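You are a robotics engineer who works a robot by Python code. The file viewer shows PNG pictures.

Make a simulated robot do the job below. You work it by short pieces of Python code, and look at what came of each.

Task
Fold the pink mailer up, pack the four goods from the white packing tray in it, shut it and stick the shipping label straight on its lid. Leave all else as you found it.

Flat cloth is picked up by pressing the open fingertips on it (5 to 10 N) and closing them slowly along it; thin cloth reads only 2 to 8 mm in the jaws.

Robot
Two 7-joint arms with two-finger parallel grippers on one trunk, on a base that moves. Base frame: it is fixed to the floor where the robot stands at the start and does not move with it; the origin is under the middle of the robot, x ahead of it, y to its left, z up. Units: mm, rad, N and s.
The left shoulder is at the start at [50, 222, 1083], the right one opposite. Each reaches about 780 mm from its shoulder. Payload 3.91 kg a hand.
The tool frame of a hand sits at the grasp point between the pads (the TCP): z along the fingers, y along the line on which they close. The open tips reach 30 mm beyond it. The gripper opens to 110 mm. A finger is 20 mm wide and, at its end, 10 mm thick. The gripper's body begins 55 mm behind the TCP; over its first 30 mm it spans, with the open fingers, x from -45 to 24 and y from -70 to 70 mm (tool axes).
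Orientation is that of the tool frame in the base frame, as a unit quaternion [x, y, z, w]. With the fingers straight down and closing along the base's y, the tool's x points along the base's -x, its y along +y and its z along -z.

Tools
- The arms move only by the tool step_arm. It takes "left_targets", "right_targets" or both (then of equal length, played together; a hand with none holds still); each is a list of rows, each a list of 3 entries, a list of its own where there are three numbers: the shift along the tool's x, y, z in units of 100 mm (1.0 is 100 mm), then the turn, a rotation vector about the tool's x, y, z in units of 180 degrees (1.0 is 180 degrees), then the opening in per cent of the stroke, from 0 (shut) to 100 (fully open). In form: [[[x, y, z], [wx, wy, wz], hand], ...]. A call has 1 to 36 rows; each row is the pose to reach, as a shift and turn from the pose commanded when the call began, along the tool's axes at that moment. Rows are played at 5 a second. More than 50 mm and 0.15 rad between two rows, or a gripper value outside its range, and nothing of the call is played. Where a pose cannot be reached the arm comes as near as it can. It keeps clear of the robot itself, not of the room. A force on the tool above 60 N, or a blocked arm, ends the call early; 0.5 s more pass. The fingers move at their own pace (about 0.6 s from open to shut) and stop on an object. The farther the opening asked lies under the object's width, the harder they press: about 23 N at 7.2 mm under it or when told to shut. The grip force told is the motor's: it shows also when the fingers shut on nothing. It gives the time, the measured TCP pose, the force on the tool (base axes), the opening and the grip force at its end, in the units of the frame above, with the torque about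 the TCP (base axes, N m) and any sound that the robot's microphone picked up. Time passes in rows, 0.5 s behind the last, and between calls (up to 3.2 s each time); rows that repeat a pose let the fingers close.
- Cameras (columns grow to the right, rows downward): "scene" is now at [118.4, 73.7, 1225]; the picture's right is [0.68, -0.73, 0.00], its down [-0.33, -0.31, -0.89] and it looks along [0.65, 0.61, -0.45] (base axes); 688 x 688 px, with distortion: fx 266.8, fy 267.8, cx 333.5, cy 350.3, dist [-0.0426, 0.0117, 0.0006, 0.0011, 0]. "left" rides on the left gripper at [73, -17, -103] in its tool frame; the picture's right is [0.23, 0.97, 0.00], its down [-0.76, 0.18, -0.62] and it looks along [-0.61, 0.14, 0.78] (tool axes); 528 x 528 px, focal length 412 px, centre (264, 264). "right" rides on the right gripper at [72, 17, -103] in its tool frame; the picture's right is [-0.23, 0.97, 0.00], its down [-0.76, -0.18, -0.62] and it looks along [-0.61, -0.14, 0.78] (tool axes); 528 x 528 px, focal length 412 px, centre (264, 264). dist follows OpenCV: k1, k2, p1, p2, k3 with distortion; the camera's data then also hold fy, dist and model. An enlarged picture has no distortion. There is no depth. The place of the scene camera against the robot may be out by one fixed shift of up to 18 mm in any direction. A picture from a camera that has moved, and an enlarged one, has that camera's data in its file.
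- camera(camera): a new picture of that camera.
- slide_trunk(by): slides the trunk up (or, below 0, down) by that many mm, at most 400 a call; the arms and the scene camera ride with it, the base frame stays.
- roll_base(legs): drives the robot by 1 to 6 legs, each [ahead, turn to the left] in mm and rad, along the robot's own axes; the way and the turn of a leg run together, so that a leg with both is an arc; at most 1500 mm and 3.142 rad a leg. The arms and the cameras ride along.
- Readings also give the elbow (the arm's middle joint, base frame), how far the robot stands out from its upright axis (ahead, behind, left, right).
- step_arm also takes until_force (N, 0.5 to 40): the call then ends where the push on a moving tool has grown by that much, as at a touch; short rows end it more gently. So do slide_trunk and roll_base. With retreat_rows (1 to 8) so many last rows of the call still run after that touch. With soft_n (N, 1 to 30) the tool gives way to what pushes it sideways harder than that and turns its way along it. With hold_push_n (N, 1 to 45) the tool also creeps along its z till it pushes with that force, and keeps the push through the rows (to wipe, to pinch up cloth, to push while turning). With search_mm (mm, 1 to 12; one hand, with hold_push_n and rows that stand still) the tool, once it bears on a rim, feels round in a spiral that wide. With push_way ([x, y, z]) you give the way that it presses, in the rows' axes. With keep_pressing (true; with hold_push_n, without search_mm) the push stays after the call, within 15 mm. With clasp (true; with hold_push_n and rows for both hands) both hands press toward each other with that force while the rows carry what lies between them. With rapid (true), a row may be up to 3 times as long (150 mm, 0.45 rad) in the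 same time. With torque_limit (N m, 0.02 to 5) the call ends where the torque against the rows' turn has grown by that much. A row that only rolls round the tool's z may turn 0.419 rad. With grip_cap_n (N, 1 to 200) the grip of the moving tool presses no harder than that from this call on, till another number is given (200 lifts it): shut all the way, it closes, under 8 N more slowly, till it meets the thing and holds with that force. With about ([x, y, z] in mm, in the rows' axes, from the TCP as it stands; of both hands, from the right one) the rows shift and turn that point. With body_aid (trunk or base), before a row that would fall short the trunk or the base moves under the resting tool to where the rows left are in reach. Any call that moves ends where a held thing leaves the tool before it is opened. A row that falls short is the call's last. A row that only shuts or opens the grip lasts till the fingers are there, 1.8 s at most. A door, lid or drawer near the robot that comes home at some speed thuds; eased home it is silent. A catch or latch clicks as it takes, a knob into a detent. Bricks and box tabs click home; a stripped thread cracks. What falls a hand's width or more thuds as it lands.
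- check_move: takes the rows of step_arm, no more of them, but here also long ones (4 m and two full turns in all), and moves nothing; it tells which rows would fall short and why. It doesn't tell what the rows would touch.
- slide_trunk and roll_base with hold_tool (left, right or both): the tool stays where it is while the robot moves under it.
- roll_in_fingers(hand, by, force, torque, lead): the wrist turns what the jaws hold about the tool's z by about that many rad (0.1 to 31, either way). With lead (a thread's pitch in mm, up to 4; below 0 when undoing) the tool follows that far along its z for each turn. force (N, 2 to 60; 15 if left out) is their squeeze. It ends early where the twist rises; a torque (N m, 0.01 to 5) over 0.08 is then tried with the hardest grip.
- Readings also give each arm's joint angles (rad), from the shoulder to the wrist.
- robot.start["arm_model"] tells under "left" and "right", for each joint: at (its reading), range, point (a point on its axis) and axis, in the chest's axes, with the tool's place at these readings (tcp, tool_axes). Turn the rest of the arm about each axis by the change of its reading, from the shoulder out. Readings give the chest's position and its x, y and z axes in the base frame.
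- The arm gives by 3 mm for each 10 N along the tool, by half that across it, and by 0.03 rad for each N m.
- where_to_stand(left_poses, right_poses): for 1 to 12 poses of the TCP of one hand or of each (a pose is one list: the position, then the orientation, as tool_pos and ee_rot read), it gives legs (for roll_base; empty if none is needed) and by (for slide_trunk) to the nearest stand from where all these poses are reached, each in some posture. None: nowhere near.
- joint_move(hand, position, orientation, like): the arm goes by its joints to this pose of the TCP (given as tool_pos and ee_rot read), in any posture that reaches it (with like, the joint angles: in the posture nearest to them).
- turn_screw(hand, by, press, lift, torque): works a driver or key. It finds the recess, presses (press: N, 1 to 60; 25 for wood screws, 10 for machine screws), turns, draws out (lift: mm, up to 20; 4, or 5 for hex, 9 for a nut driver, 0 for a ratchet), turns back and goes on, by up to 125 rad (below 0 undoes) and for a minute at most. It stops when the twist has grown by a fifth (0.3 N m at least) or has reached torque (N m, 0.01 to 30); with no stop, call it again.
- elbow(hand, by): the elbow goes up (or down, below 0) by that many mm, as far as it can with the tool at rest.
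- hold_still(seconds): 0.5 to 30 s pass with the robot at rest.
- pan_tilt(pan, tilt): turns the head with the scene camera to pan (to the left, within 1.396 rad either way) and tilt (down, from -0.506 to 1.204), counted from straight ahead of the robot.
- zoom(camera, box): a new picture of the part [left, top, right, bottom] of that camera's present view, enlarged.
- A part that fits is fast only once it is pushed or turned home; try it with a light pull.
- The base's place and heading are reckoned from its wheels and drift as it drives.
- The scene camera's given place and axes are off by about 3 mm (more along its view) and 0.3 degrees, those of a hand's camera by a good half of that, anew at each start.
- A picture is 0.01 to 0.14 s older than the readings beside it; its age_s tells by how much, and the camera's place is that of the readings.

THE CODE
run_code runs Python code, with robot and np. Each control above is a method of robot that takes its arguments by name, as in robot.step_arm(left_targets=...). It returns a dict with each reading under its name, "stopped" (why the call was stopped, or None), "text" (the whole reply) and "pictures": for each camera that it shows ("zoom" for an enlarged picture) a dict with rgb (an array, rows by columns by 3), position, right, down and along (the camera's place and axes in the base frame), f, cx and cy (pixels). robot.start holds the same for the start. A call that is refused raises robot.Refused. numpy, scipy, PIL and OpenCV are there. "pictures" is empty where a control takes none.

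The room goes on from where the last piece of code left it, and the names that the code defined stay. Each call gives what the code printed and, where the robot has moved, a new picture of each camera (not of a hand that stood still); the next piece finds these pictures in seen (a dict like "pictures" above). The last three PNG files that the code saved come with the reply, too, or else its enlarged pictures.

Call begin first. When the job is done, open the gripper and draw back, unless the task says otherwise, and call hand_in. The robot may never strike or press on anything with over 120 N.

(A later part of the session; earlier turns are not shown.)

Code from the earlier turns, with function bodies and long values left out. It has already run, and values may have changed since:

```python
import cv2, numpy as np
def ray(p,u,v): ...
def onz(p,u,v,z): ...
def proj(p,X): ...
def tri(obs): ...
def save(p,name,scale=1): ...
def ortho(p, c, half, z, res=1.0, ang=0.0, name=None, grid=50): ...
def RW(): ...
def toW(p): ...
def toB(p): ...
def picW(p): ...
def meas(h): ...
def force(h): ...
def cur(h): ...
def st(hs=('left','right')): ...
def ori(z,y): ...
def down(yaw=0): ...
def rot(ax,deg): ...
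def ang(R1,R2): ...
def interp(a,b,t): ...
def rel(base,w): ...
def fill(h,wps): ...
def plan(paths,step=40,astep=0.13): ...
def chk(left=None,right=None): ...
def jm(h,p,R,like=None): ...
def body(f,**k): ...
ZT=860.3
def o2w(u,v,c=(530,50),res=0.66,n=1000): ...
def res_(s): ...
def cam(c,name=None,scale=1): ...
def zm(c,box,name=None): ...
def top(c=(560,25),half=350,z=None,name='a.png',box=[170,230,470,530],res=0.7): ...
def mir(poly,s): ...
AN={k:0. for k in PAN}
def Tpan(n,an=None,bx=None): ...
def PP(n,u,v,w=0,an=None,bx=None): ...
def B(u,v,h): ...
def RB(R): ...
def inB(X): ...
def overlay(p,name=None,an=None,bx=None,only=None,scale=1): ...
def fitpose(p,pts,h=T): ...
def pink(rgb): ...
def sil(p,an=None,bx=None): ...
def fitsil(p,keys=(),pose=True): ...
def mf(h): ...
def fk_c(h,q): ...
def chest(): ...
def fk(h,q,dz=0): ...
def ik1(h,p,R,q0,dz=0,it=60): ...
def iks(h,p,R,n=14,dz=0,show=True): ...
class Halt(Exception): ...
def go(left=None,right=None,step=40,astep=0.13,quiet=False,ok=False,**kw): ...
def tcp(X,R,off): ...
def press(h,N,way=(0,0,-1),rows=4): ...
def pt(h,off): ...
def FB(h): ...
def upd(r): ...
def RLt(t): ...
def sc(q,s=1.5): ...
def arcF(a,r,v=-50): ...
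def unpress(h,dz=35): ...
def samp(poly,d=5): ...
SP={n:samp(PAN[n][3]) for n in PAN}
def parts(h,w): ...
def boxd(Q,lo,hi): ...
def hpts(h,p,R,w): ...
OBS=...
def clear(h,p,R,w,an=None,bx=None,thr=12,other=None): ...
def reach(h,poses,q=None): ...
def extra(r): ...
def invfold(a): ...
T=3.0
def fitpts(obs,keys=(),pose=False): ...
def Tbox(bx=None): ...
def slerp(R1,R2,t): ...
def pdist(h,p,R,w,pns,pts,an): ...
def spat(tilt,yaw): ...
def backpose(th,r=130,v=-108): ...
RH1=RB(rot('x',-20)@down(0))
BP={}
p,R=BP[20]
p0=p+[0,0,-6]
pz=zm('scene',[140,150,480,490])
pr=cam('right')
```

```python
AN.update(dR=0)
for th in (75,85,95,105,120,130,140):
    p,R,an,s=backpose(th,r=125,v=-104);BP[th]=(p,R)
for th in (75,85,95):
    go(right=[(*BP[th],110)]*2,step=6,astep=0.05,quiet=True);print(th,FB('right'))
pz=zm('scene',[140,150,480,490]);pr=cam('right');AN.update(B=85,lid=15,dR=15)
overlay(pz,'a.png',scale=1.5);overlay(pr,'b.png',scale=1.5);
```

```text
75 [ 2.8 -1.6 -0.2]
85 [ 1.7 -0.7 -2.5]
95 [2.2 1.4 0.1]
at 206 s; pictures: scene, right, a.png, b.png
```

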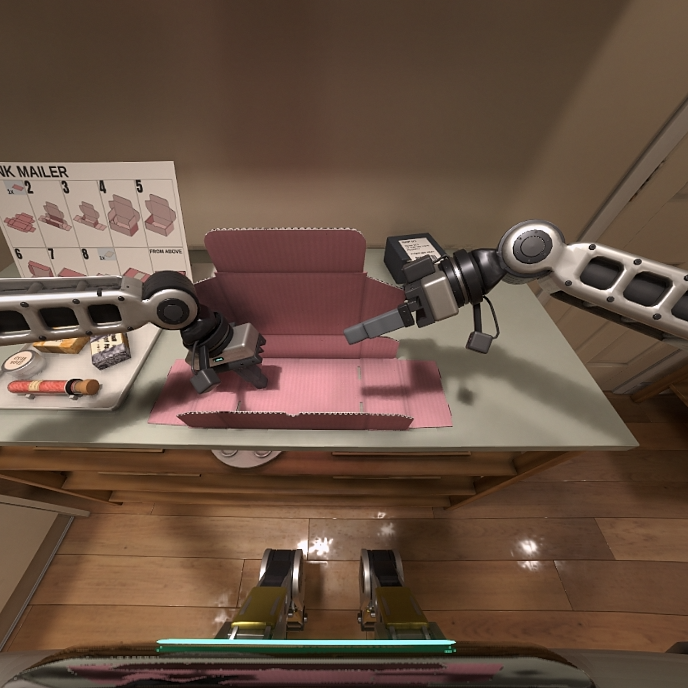

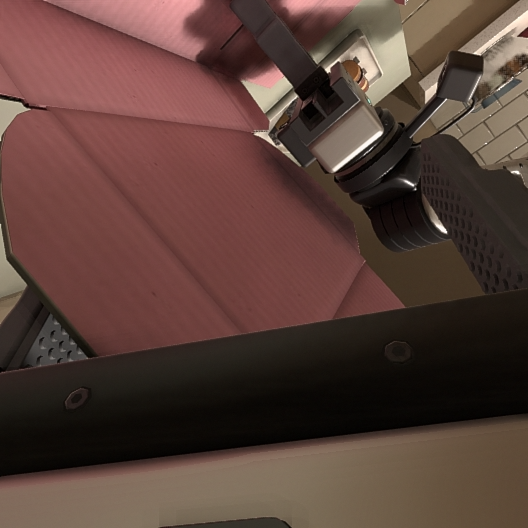

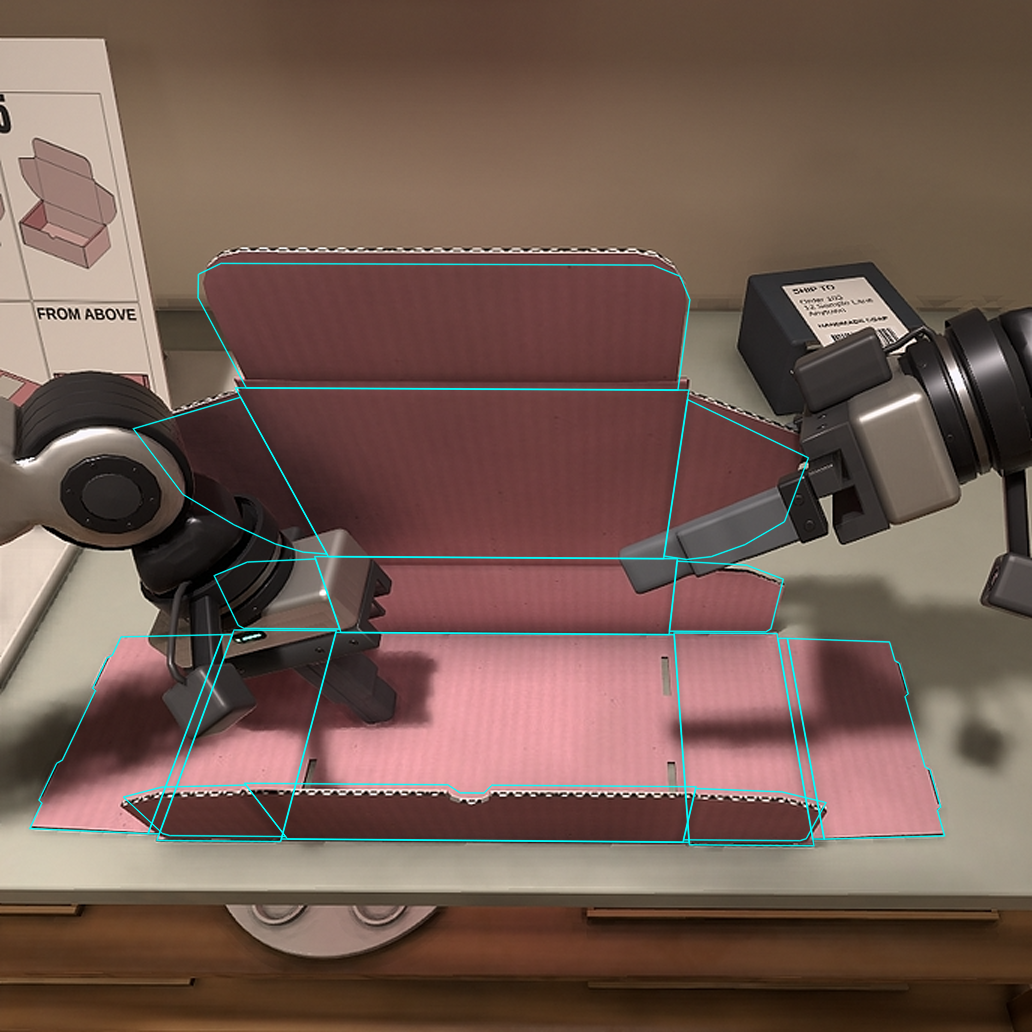

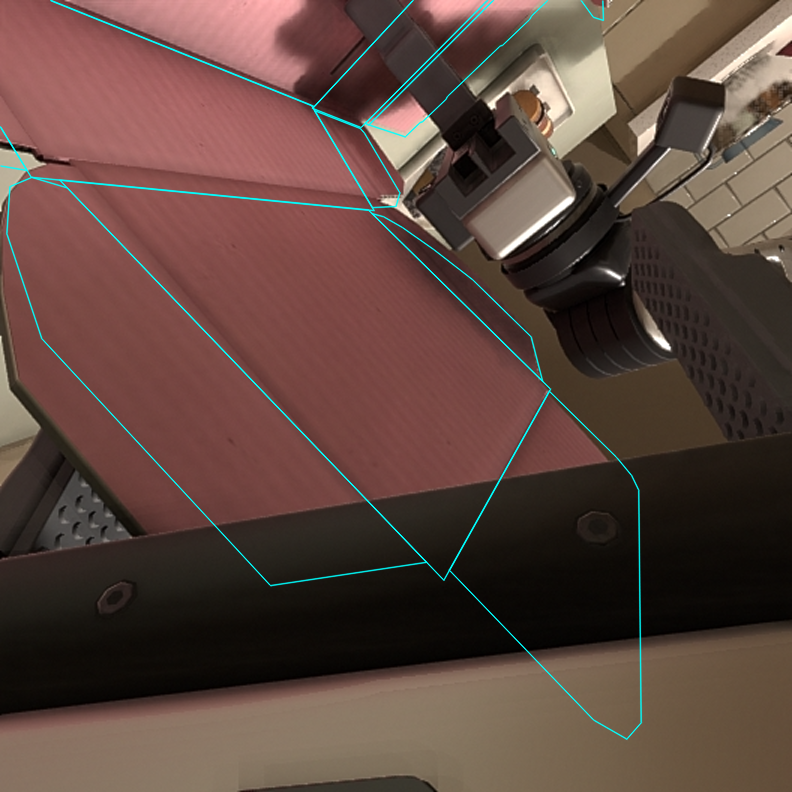

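```python
go(right=[(*BP[th],110) for th in (85,75,60)],step=8,astep=0.06,quiet=True)
unpress('left',35)
RH2=RB(rot('x',-10)@down(-90))
go(left=[(tcp(B(0,100,90),RH1,(0,0,30)),RH1,0),(tcp(B(0,232,90),RH2,(0,0,30)),RH2,0),(tcp(B(0,230,12),RH2,(0,0,30)),RH2,0)])
press('left',35)
pz=zm('scene',[140,150,480,490]);AN.update(B=58,lid=0,dR=0);overlay(pz,'a.png',scale=1.5);
```

```text
left p [442.4 290.6 904.7] z [-0.   -0.18 -0.98] y [ 1.   -0.01 -0.  ] F [-0.7 -0.   0.7] w 0.2 gf 17.9 elb [ 227.  498. 1174.]
left p [441.  293.2 893.2] z [ 0.   -0.17 -0.98] y [ 1.   -0.01  0.  ] F [-6.4  3.3 30.7] w 0.2 gf 18.3 elb [ 231.  495. 1171.]
at 215 s; pictures: scene, right, left, a.png
```

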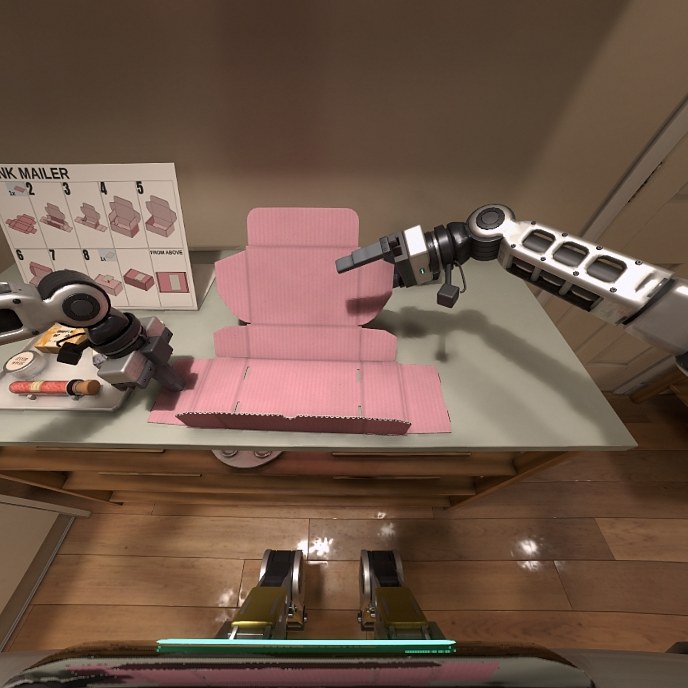

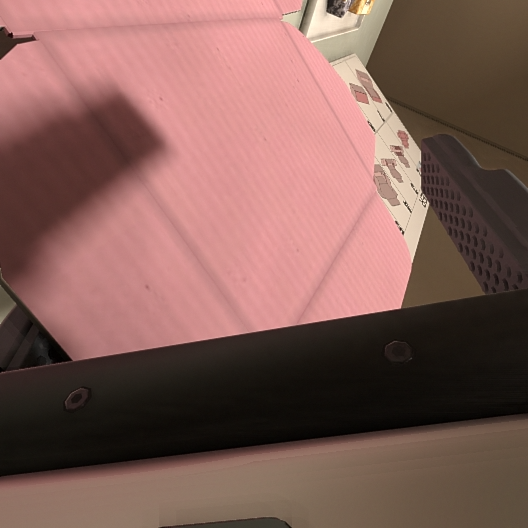

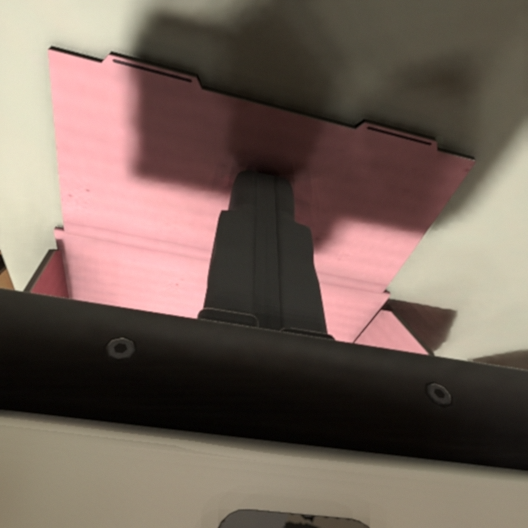

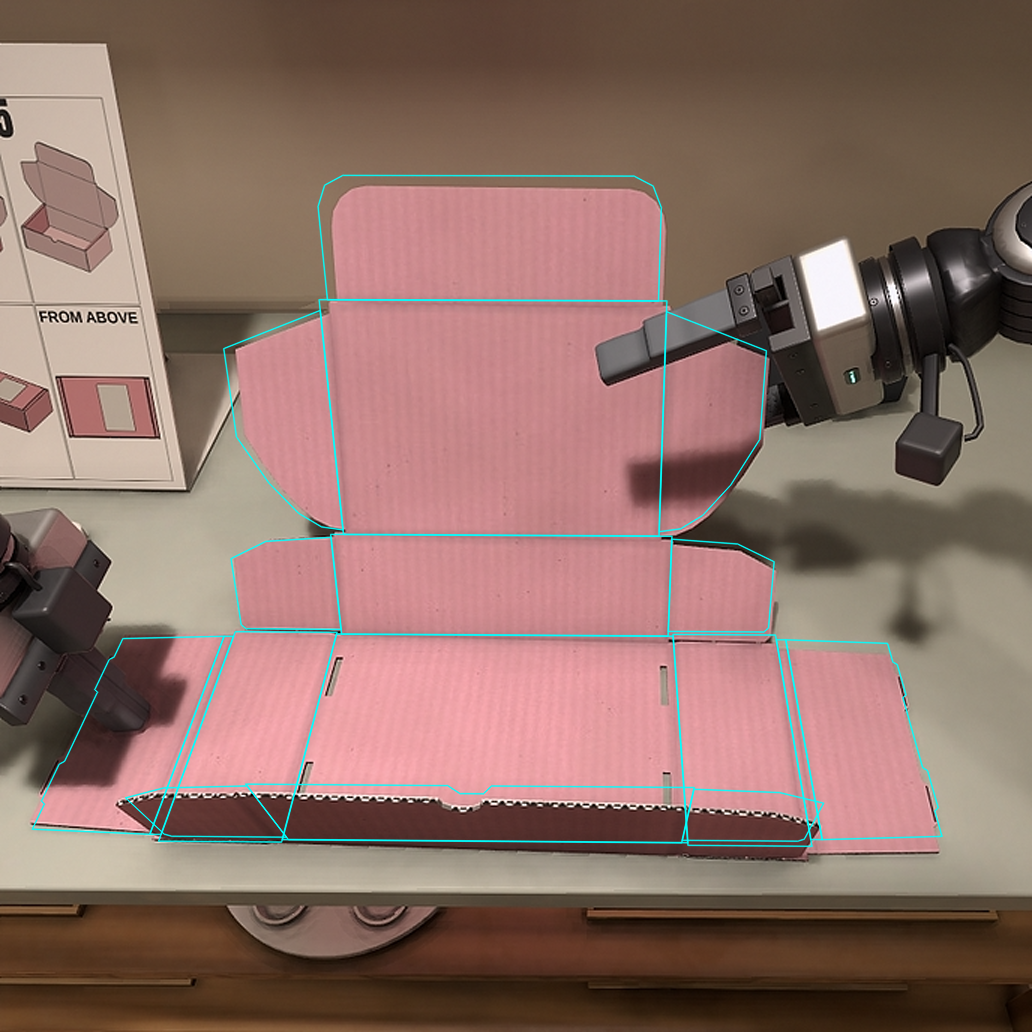

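```python
fitpts([(pz,'IL',(-68.5,262),sc((32,823))),(pz,'IR',(-68.5,-262),sc((939,851))),(pz,'IR',(68.5,-262),sc((891,653))),(pz,'base',(39,-109.3),sc((664,685))),(pz,'base',(39,109.3),sc((334,676)))],pose=True)
for th in (70,80,95,105,120,130,137):
    p,R,an,s=backpose(th,r=120,v=-103);BP[th]=(p,R)
print(clear('right',*BP[137],110,dict(AN,B=132,lid=10)))
go(right=[(*BP[th],110) for th in (70,80,95,105)],step=6,astep=0.05)
for th in (120,130,137):
    go(right=[(*BP[th],110)]*2,step=6,astep=0.05,quiet=True);print(th,FB('right'))
pz=zm('scene',[130,230,510,610]);pr=cam('right');AN.update(B=131,lid=10,dR=0)
overlay(pz,'a.png',scale=1.5);overlay(pr,'b.png',scale=1.5);
```

```text
{'x': 434.9, 'y': 56.4, 'a': -1.9} {} res mm [-1.6 -0.2  0.9 -0.1 -0.4  0.3  0.9 -0.6  0.4 -0.5]
[(-0.7, 'tip-', 'dR'), (1.3, 'tip-', 'lid'), (7.5, 'fin-', 'dR'), (11.6, 'body', 'dR')]
right p [ 429.4  -62.8 1013.7] z [ 0.03  0.84 -0.54] y [-0.93  0.22  0.29] F [ 2.2 -0.4 -0.5] w 109.8 gf 0.1 elb [ 261. -461. 1120.]
120 [ 1.2 -1.3  0.5]
130 [ 2.  -1.1  1. ]
137 [1.1 0.2 1.9]
at 224 s; pictures: scene, right, a.png, b.png
```

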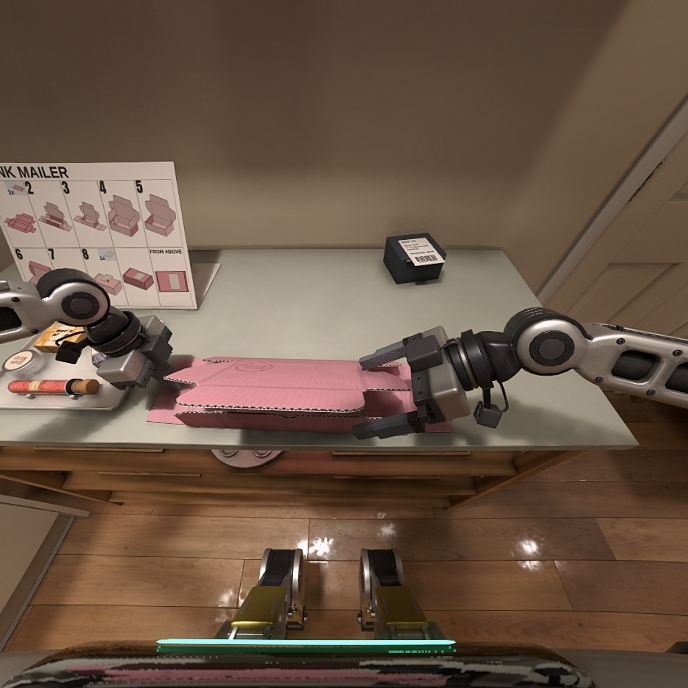

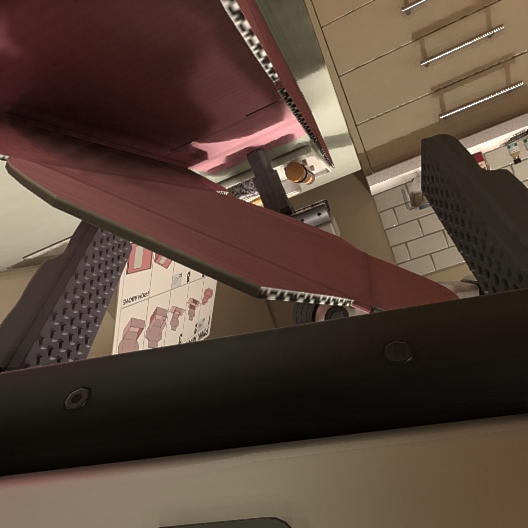

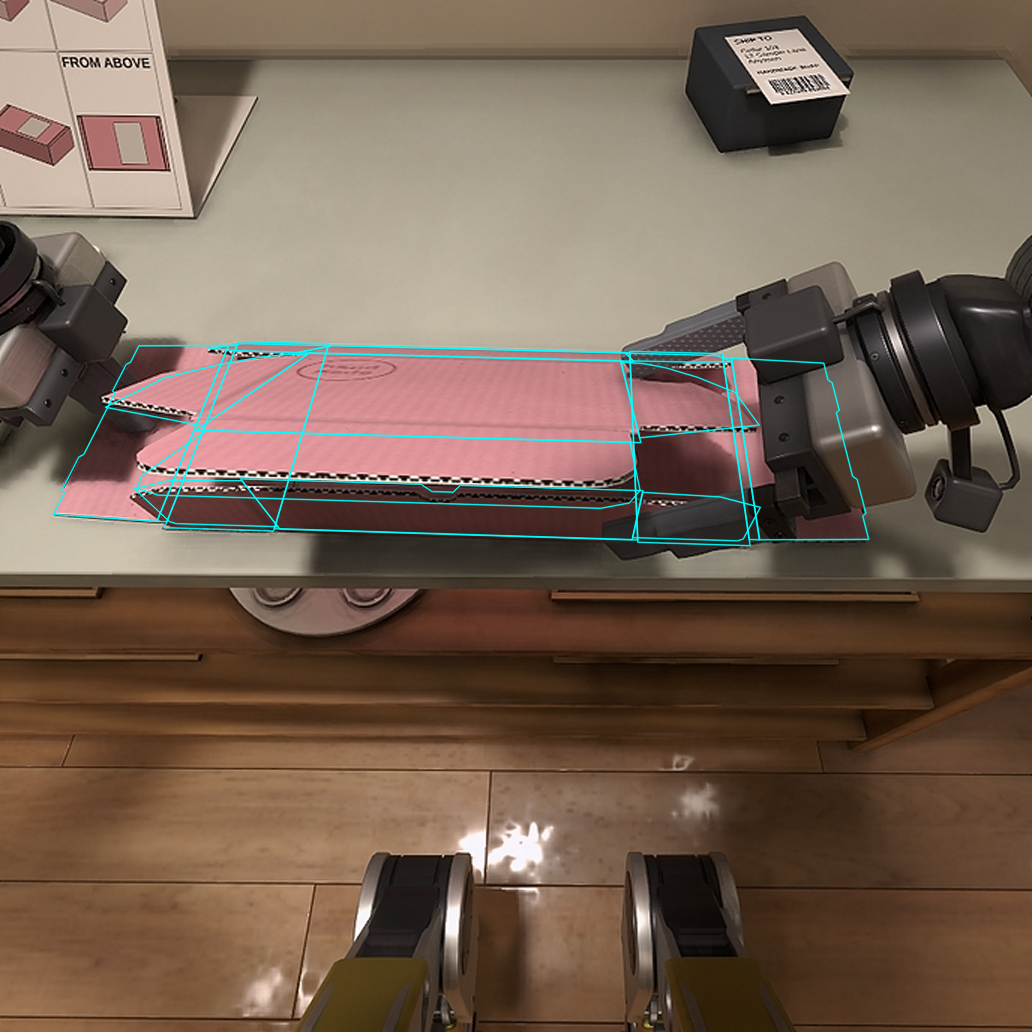

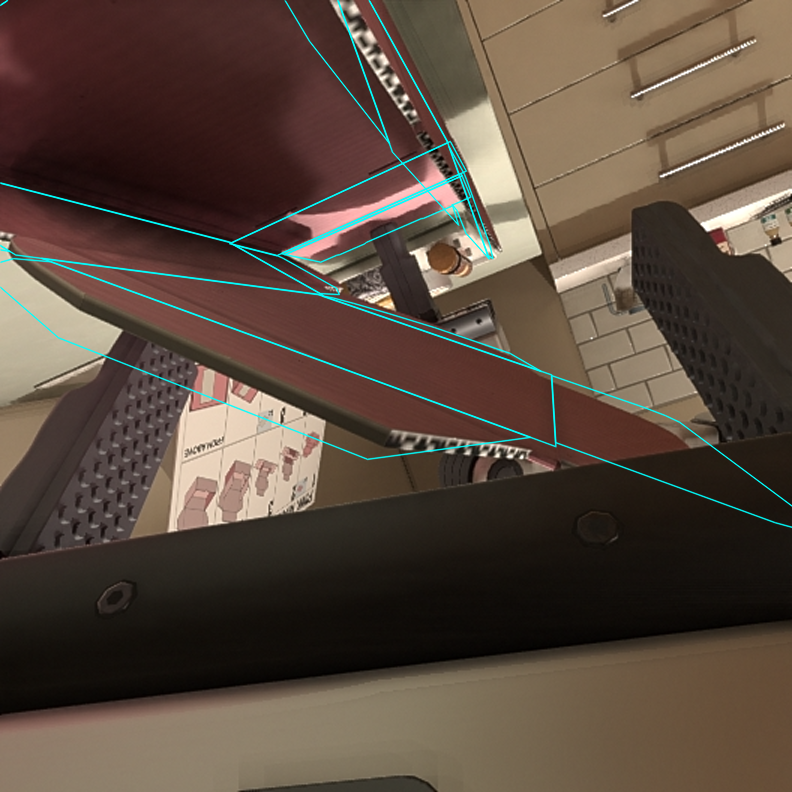

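```python
go(right=[(*BP[th],110) for th in (130,120,105,95,80)],step=8,astep=0.06,quiet=True)
p,R=BP[80];go(right=[(p+[0,-110,30],R,110)])
pz=zm('scene',[130,170,490,530]);pr=cam('right');AN.update(B=90,lid=0,dR=0)
overlay(pz,'a.png',scale=1.5);overlay(pr,'b.png',scale=1.5);
```

```text
right p [ 499.  -168.6 1057.1] z [ 0.04  0.88 -0.47] y [-0.72  0.36  0.6 ] F [0.9 0.  0.5] w 109.8 gf 0.0 elb [ 241. -477. 1134.]
at 230 s; pictures: scene, right, a.png, b.png
```

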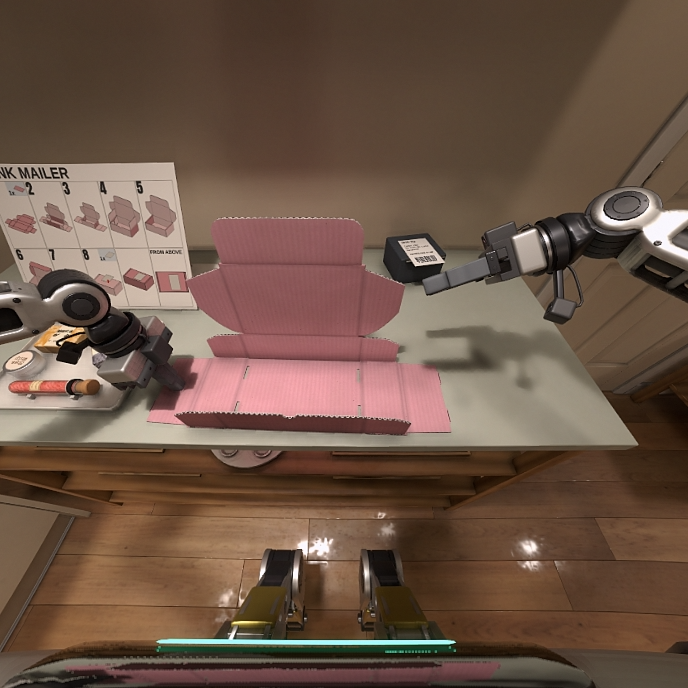

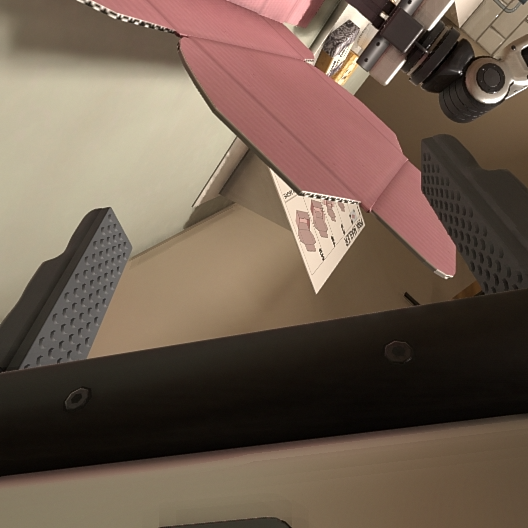

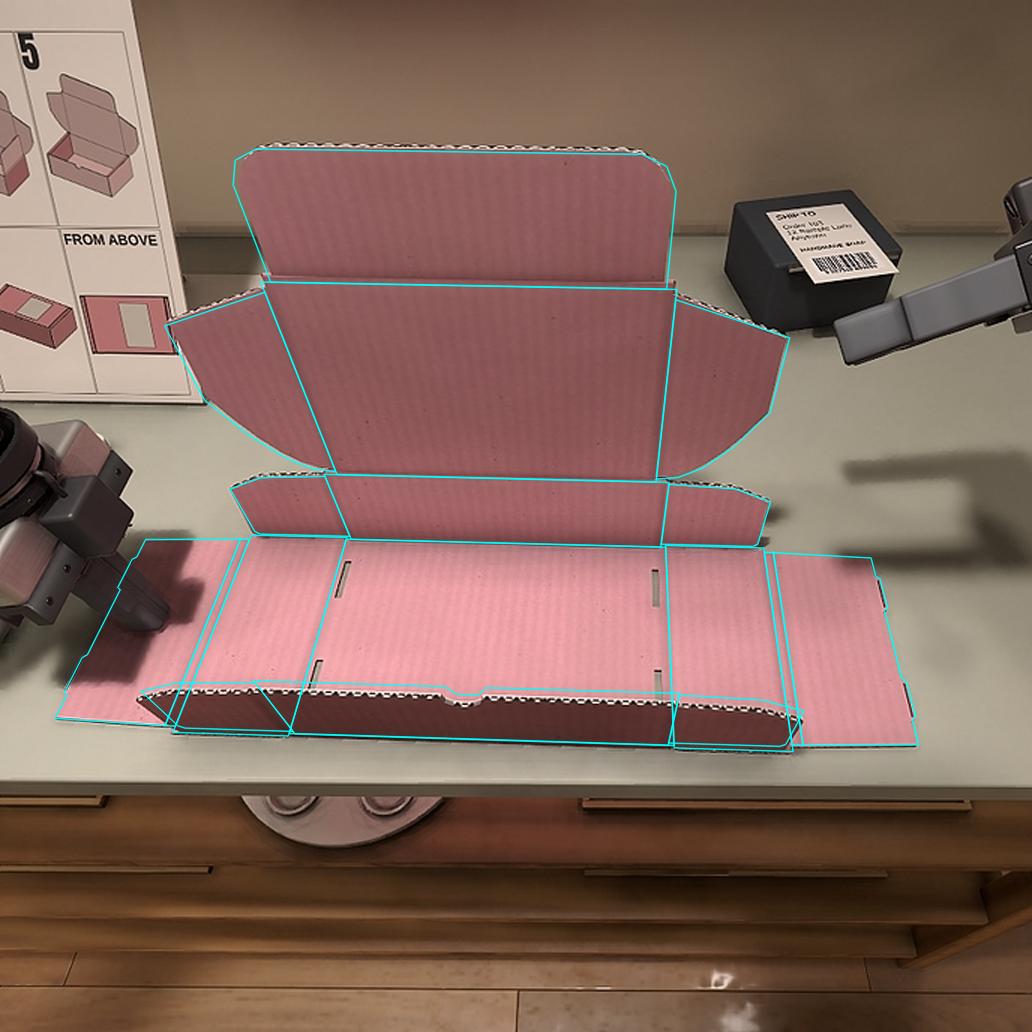

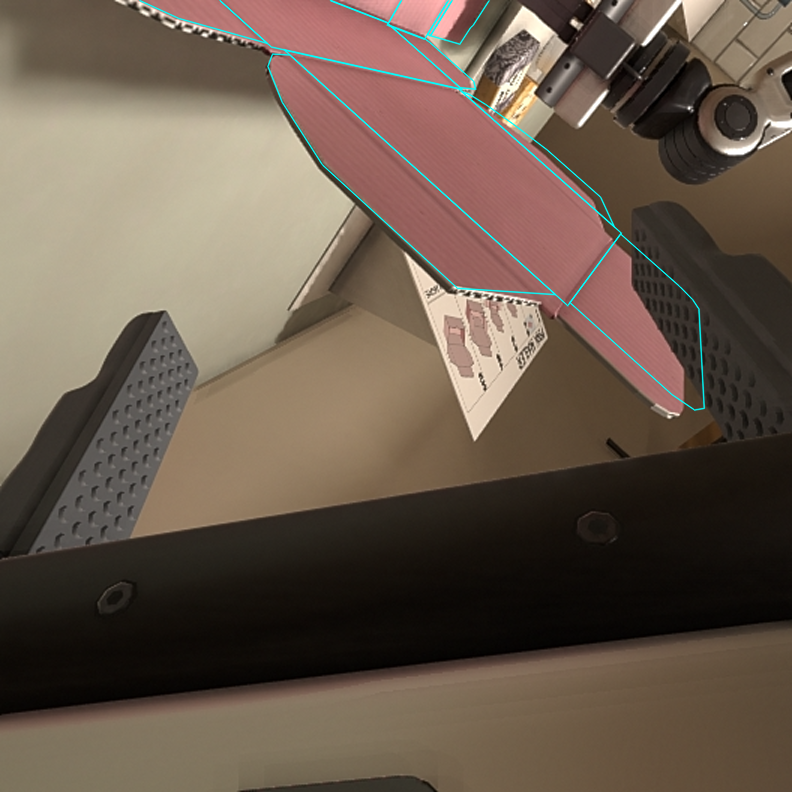

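```python
AN.update(B=90,lid=-1,F=89)
def pushpose(h,n,a,uv,R,w=0,off=(0,0,30),pts=('tip+','tip-','fin+','fin-'),base=None,smax=60):
    an=dict(base or AN);an[n]=a;nn=-Tpan(n,an)[:3,2];X=PP(n,*uv,-T,an)
    S=SP[n].copy();S[:,2]=-T;Wp=(S@Tpan(n,an).T)[:,:3];PT=parts(h,w)
    for s in np.arange(smax,-5,-0.5):
        p=tcp(X+nn*s,R,off);Q=(Wp-p)@R
        if min(boxd(Q,*PT[k]).min() for k in pts)<0.3: break
    return p,R,an,s
def earpath(h,n,lean=42,angs=(-8,10,30,50,70,90,110,122,133)):
    sg=1 if h=='left' else -1;fb=1 if n[1]=='B' else -1
    R=RB(rot('x',-sg*lean)@down(-90*sg));out=[]
    for a in angs:
        p,R,an,s=pushpose(h,n,a,(fb*(73.5+27),sg*(112.5+47)),R);out.append((a,p,R,an))
    return out
for h,n in (('right','eBR'),('right','eFR'),('left','eBL'),('left','eFL')):
    ep=earpath(h,n);print(h,n)
    for a,p,R,an in ep: print('  ',a,inB(p+R[:,2]*30).round(0),[c for c in clear(h,p,R,0,an,thr=10) if not(c[2]==n and c[1][:3] in('tip','fin'))])
    reach(h,[(ep[i][1],ep[i][2]) for i in (0,-1)])
```

```text
right eBR
   -8 [ 101. -156.   30.] []
   10 [  82. -162.   30.] []
   30 [  62. -160.   30.] []
   50 [  46. -153.   30.] []
   70 [  34. -141.   30.] [(4.5, 'body', 'dR')]
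   90 [  27. -123.   30.] [(-9.2, 'body', 'dR'), (-1.3, 'body2', 'dR')]
   110 [  25. -108.   30.] [(-16.3, 'body', 'dR'), (-12.7, 'body2', 'dR')]
   122 [ 26. -99.  30.] [(-16.7, 'body2', 'dR'), (-15.9, 'body', 'dR'), (5.9, 'wrist', 'dR')]
   133 [ 30. -91.  30.] [(-17.8, 'body2', 'dR'), (-15.9, 'body', 'dR'), (2.2, 'wrist', 'dR'), (8.9, 'body', 'lid')]
    right [ 530. -123.  913.] err 0.0 mg 0.90 [ 0.91  0.77 -1.09  1.54  1.72 -1.11 -1.02] [ 288. -414. 1067.]
    right [461. -55. 913.] err 0.0 mg 0.66 [ 0.83  0.75 -1.13  1.85  1.49 -1.01 -0.69] [ 279. -410. 1051.]
right eFR
   -8 [-102. -156.   30.] []
   10 [ -82. -162.   30.] []
   30 [ -63. -160.   30.] []
   50 [ -47. -153.   30.] []
   70 [ -34. -141.   31.] []
   90 [ -27. -123.   31.] []
   110 [ -26. -108.   31.] []
   122 [-27. -99.  31.] []
   133 [-30. -91.  31.] []
    right [ 327. -116.  912.] err 0.0 mg 0.17 [ 0.69  1.21 -1.25  2.34  1.4  -0.77 -0.61] [ 186. -491. 1108.]
    right [401. -53. 913.] err 0.0 mg 0.43 [ 0.77  0.85 -1.17  2.09  1.37 -0.95 -0.53] [ 255. -432. 1054.]
left eBL
   -8 [101. 156.  30.] [(9.0, 'cam', 'tray')]
   10 [ 81. 162.  30.] [(2.9, 'cam', 'tray')]
   30 [ 63. 160.  30.] [(3.4, 'cam', 'tray')]
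   50 [ 47. 154.  30.] [(9.1, 'cam', 'tray')]
   70 [ 33. 140.  30.] [(3.3, 'body', 'dL'), (16.6, 'cam', 'tray')]
   90 [ 26. 123.  30.] [(-9.2, 'body', 'dL'), (-1.3, 'body2', 'dL')]
   110 [ 25. 109.  30.] [(-15.4, 'body', 'dL'), (-11.6, 'body2', 'dL')]
   122 [27. 99. 30.] [(-17.1, 'body2', 'dL'), (-16.1, 'body', 'dL'), (5.2, 'wrist', 'dL')]
   133 [29. 91. 30.] [(-17.7, 'body2', 'dL'), (-16.1, 'body', 'dL'), (2.9, 'wrist', 'dL'), (9.6, 'body', 'lid')]
    left [542. 229. 913.] err 0.0 mg 0.75 [ 0.96  0.89 -1.11  1.34  1.95 -1.25 -1.38] [ 274.  445. 1093.]
    left [468. 167. 913.] err 0.0 mg 0.74 [ 0.78  0.98 -1.03  1.77  1.78 -1.1  -1.09] [ 239.  462. 1079.]
left eFL
   -8 [-102.  156.   30.] []
   10 [-82. 162.  30.] [(14.3, 'cam', 'tray')]
   30 [-63. 160.  30.] [(0.8, 'cam', 'tray')]
   50 [-48. 154.  30.] [(7.2, 'cam', 'tray')]
   70 [-34. 140.  31.] [(15.8, 'cam', 'tray')]
   90 [-27. 123.  31.] []
   110 [-25. 109.  31.] []
   122 [-27.  99.  31.] []
   133 [-29.  91.  31.] []
    left [339. 236. 912.] err 0.0 mg 0.36 [ 0.85  1.51 -1.39  2.16  2.01 -0.81 -1.35] [ 135.  521. 1176.]
    left [409. 169. 913.] err 0.0 mg 0.51 [ 0.78  1.15 -1.15  2.    1.79 -0.95 -1.04] [ 206.  490. 1108.]
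at 230 s; pictures: none, as the robot has not moved
```

```python
def parts(h,w):
    s=17 if h=='right' else -17;o=w/2
    return {'tip+':((-10,o,5),(10,o+10,30)),'tip-':((-10,-o-10,5),(10,-o,30)),'fin+':((-11,o,-55),(11,o+15,5)),'fin-':((-11,-o-15,-55),(11,-o,5)),
     'body':((-26,-70,-85),(24,70,-55)),'body2':((-28,-65,-118),(28,65,-85)),'box':((-48,-30,-120),(-26,30,-62)),'wrist':((-42,-42,-235),(42,42,-118)),'cam':((55,s-24,-145),(110,s+24,-88)),'brk':((20,s-12,-160),(80,s+12,-115))}
OBS['tray']=((385,380,ZT),(620,720,ZT+15));OBS['goods']=((405,420,ZT),(600,700,ZT+45))
def earpath(h,n,lean=42,angs=(-8,10,30,50,70,90,110,122,133)):
    sg=1 if h=='left' else -1;fb=1 if n[1]=='B' else -1;out=[]
    for a in angs:
        yw=np.interp(a,(20,100),(0,38)) if fb==1 else 0
        R=RB(rot('z',sg*yw)@rot('x',-sg*lean)@down(-90*sg))
        p,R,an,s=pushpose(h,n,a,(fb*(73.5+27),sg*(112.5+47)),R);out.append((a,p,R,an))
    return out
for h,n in (('right','eBR'),('left','eBL')):
    ep=earpath(h,n);print(h,n)
    for a,p,R,an in ep: print('  ',a,inB(p+R[:,2]*30).round(0),[c for c in clear(h,p,R,0,an,thr=10) if not(c[2]==n and c[1][:3] in('tip','fin'))])
    reach(h,[(ep[i][1],ep[i][2]) for i in (0,-1)])
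```

```text
right eBR
   -8 [ 101. -156.   30.] []
   10 [  82. -162.   30.] []
   30 [  62. -160.   30.] []
   50 [  47. -154.   30.] []
   70 [  34. -143.   30.] []
   90 [  27. -126.   30.] [(7.1, 'body', 'eFR')]
   110 [  25. -109.   30.] [(5.2, 'body', 'eFR')]
   122 [ 28. -97.  30.] [(2.6, 'body', 'F'), (4.5, 'body', 'eFR')]
   133 [ 32. -88.  30.] [(4.5, 'cam', 'eFR'), (5.1, 'body', 'F'), (9.6, 'body', 'eFR')]
    right [ 530. -123.  913.] err 0.0 mg 0.90 [ 0.91  0.77 -1.09  1.54  1.72 -1.11 -1.02] [ 288. -414. 1067.]
    right [451. -49. 913.] err 0.0 mg 0.35 [ 0.72  0.76 -1.17  2.16  0.67 -1.    0.43] [ 259. -412. 1032.]
left eBL
   -8 [101. 156.  30.] []
   10 [ 81. 162.  30.] []
   30 [ 63. 161.  30.] []
   50 [ 46. 153.  30.] []
   70 [ 34. 142.  30.] []
   90 [ 27. 127.  30.] [(7.1, 'body', 'eFL')]
   110 [ 25. 108.  30.] [(5.2, 'body', 'eFL'), (9.4, 'body', 'F')]
   122 [28. 97. 30.] [(2.5, 'body', 'F'), (4.5, 'body', 'eFL')]
   133 [32. 88. 30.] [(4.5, 'cam', 'eFL'), (5.1, 'body', 'F'), (9.6, 'body', 'eFL')]
    left [542. 229. 913.] err 0.0 mg 0.75 [ 0.96  0.89 -1.11  1.34  1.95 -1.25 -1.38] [ 274.  445. 1093.]
    left [458. 160. 913.] err 0.0 mg 0.38 [ 0.75  1.13 -1.18  2.14  1.07 -0.71  0.04] [ 207.  487. 1101.]
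at 230 s; pictures: none, as the robot has not moved
```

```python
def earpath(h,n,lean=42,angs=(-10,10,30,50,70,90,110,122,133)):
    sg=1 if h=='left' else -1;fb=1 if n[1]=='B' else -1;out=[]
    for a in angs:
        yw=np.interp(a,(20,100),(0,32)) if fb==1 else 0
        R=RB(rot('z',sg*yw)@rot('x',-sg*lean)@down(-90*sg))
        p,R,an,s=pushpose(h,n,a,(fb*(73.5+30),sg*(112.5+47)),R);out.append((a,p,R,an))
    return out
ep=earpath('right','eBR')
for a,p,R,an in ep: print('  ',a,inB(p+R[:,2]*30).round(0),[c for c in clear('right',p,R,0,an,thr=10) if not(c[2]=='eBR' and c[1][:3] in('tip','fin'))])
a,p,R,an=ep[0]
go(right=[(p+[5,-75,90],R,0),(p+[5,-55,10],R,0),(p+[3,0,0],R,0)])
go(right=[(p,R,0) for a,p,R,an in ep]+[(ep[-1][1],ep[-1][2],0)],step=6,astep=0.06)
pz=zm('scene',[260,290,460,490]);overlay(pz,'a.png',an=ep[-1][3],scale=1.5);
```

```text
-10 [ 103. -155.   33.] []
   10 [  81. -162.   33.] []
   30 [  62. -160.   33.] []
   50 [  47. -154.   33.] []
   70 [  33. -140.   33.] []
   90 [  27. -125.   33.] []
   110 [  26. -106.   33.] [(8.8, 'body', 'eFR')]
   122 [ 29. -95.  33.] [(9.0, 'body', 'eFR')]
   133 [ 32. -88.  33.] [(3.6, 'body', 'dR'), (8.8, 'cam', 'eFR'), (9.1, 'body', 'F')]
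right p [ 537.4 -122.6  917.1] z [ 0.02  0.67 -0.74] y [-1.    0.03 -0.  ] F [ 0.8 -0.9 -0.6] w 0.1 gf 18.3 elb [ 301. -417. 1090.]
right p [453.5 -51.3 915.5] z [ 0.38  0.56 -0.74] y [-0.83  0.56 -0.  ] F [-0.4 -1.9  0.9] w 0.1 gf 18.4 elb [ 279. -423. 1064.]
at 240 s; pictures: scene, right, a.png
```

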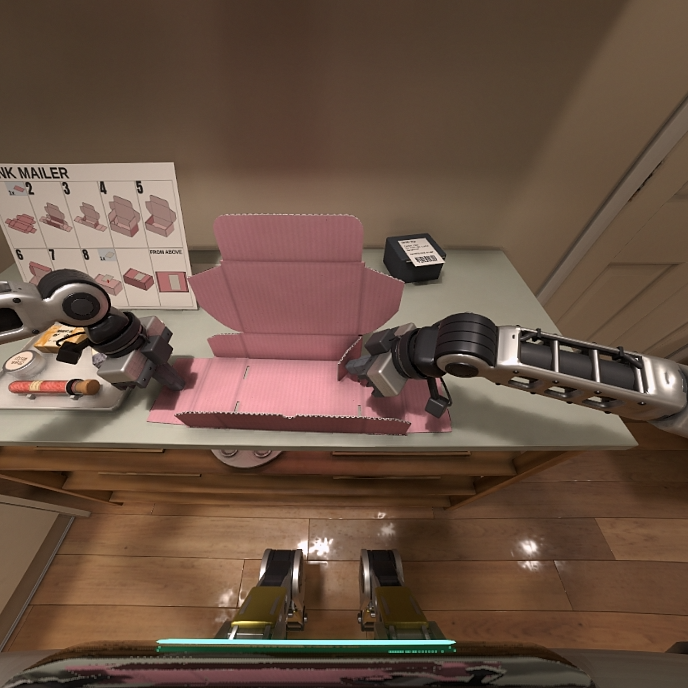

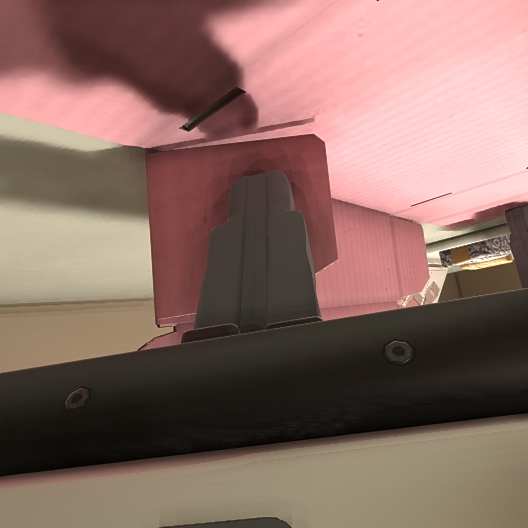

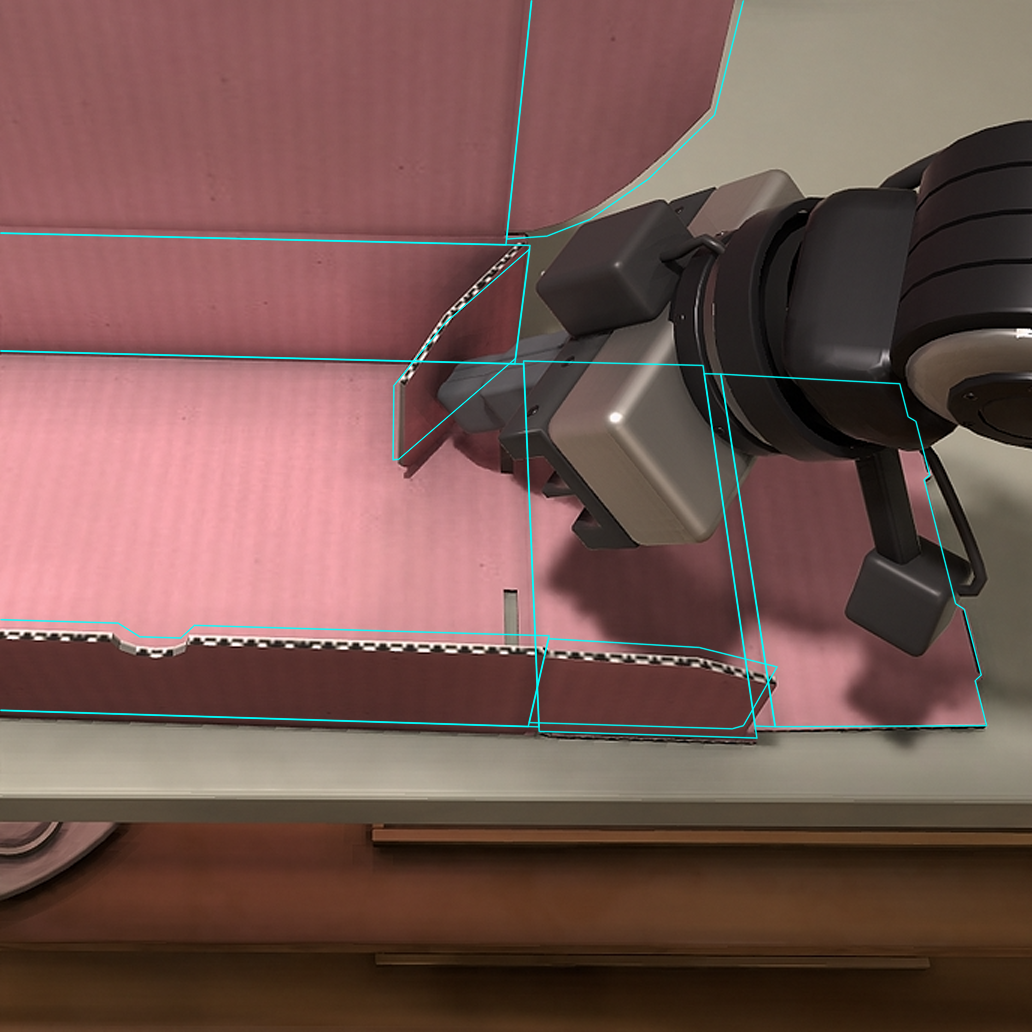

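```python
def earback(h,ep):
    sg=1 if h=='left' else -1
    w=[(p,R,0) for a,p,R,an in ep[-2:3:-1]];w.append((w[-1][0]+[0,sg*45,70],w[-1][1],0))
    go(**{h:w},step=15,astep=0.1,quiet=True)
earback('right',ep);AN['eBR']=90
ep=earpath('right','eFR');a,p,R,an=ep[0]
go(right=[(p+[0,-45,75],R,0),(p+[-4,-10,5],R,0)])
go(right=[(p,R,0) for a,p,R,an in ep]+[(ep[-1][1],ep[-1][2],0)],step=6,astep=0.06)
pz=zm('scene',[260,290,460,490]);overlay(pz,'a.png',an=ep[-1][3],scale=1.5);
earback('right',ep);AN['eFR']=90
go(right=[([440,-230,1030],None,0)])
pz=zm('scene',[260,290,460,490]);overlay(pz,'b.png',scale=1.5);
```

```text
right p [ 320.8 -125.4  919.7] z [ 0.03  0.67 -0.74] y [-1.    0.04 -0.  ] F [ 0.   0.1 -1.3] w 0.1 gf 17.9 elb [ 188. -498. 1134.]
right p [403.5 -54.5 917. ] z [ 0.03  0.67 -0.74] y [-1.    0.04 -0.  ] F [-0.8 -2.3 -0.4] w 0.1 gf 17.9 elb [ 273. -440. 1088.]
right p [ 441.1 -231.1 1029. ] z [ 0.03  0.67 -0.74] y [-1.    0.04 -0.  ] F [-0.5 -0.3 -0.3] w 0.1 gf 18.3 elb [ 187. -503. 1164.]
at 256 s; pictures: scene, right, a.png, b.png
```

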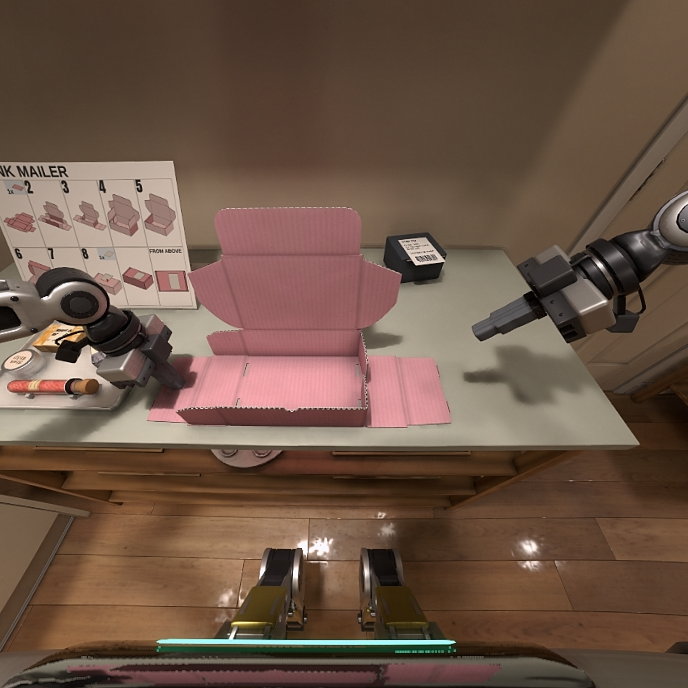

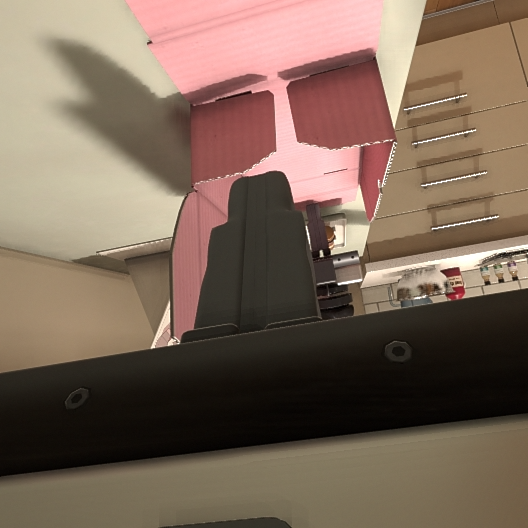

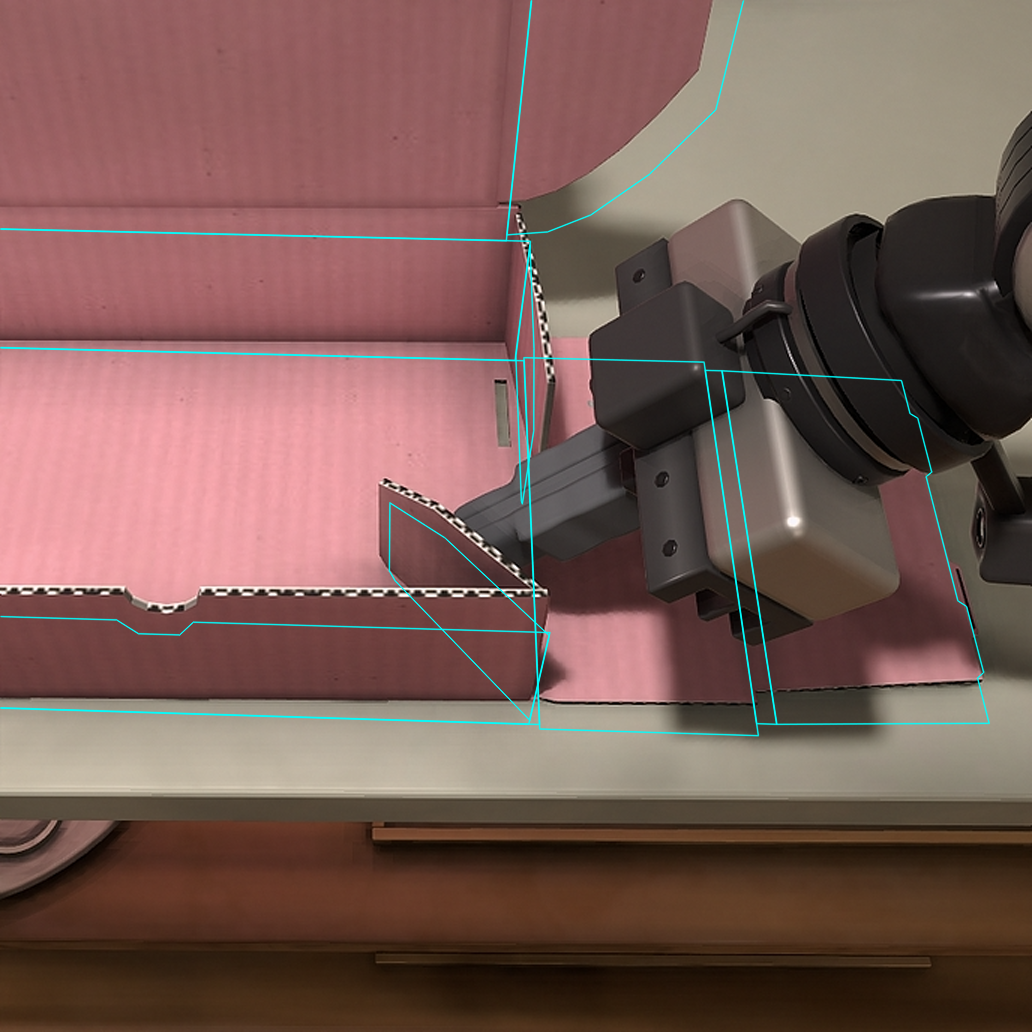

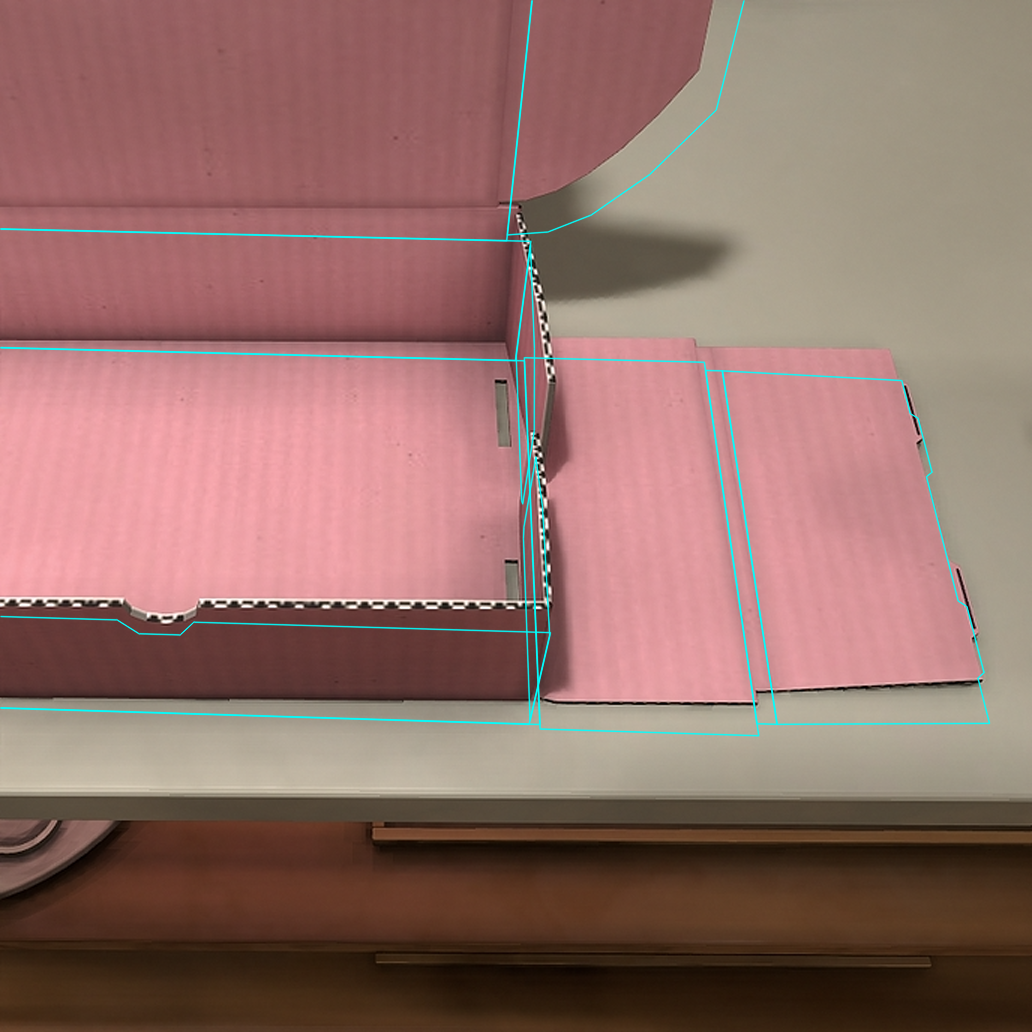

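```python
fitpts([(pz,'IR',(-68.5,-262),sc((982,679))),(pz,'IR',(68.5,-262),sc((892,350))),(pz,'base',(39,-109.3),sc((502,413))),(pz,'SR',(-75,-186.5),sc((757,702))),(pz,'SR',(75,-186.5),sc((694,339))),(pz,'lid',(144,-104),sc((499,206)))],keys=('B',),pose=True)
unpress('left',35);go(left=[([440,300,1030],None,0)])
RH3=RB(rot('x',10)@down(0));print(clear('right',tcp(B(-5,-45,5),RH3,(0,0,30)),RH3,0))
go(right=[(tcp(B(-5,-150,150),RH3,(0,0,30)),RH3,0),(tcp(B(-5,-50,110),RH3,(0,0,30)),RH3,0),(tcp(B(-5,-45,12),RH3,(0,0,30)),RH3,0)])
press('right',25)
pz=zm('scene',[130,280,330,480]);overlay(pz,'a.png',scale=1.5);
```

```text
{'x': 441.9, 'y': 56.4, 'a': -0.4} {'B': 84.3} res mm [ 0.3  1.2 -1.5  0.6  1.1 -0.5  0.3 -0.7  0.2 -0.6 -0.4  0. ]
left p [ 438.9  301.3 1029.3] z [-0.   -0.17 -0.99] y [ 1.   -0.01 -0.  ] F [ 0.5 -1.4 -0.1] w 0.2 gf 18.0 elb [ 212.  503. 1206.]
[(-0.4, 'tip-', 'base'), (0.9, 'tip+', 'base'), (3.3, 'tip-', 'table'), (5.0, 'tip+', 'table'), (8.9, 'body', 'eFR'), (10.4, 'body', 'eBR')]
right p [436.    4.8 899.3] z [-0.    0.18 -0.98] y [0.   0.98 0.18] F [-0.1 -0.5  0.3] w 0.1 gf 18.2 elb [ 375. -312. 1108.]
right p [438.2   5.1 892.4] z [ 0.    0.18 -0.98] y [0.   0.98 0.18] F [-2.5 -4.4 23.3] w 0.1 gf 17.9 elb [ 377. -308. 1105.]
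at 264 s; pictures: scene, right, left, a.png
```

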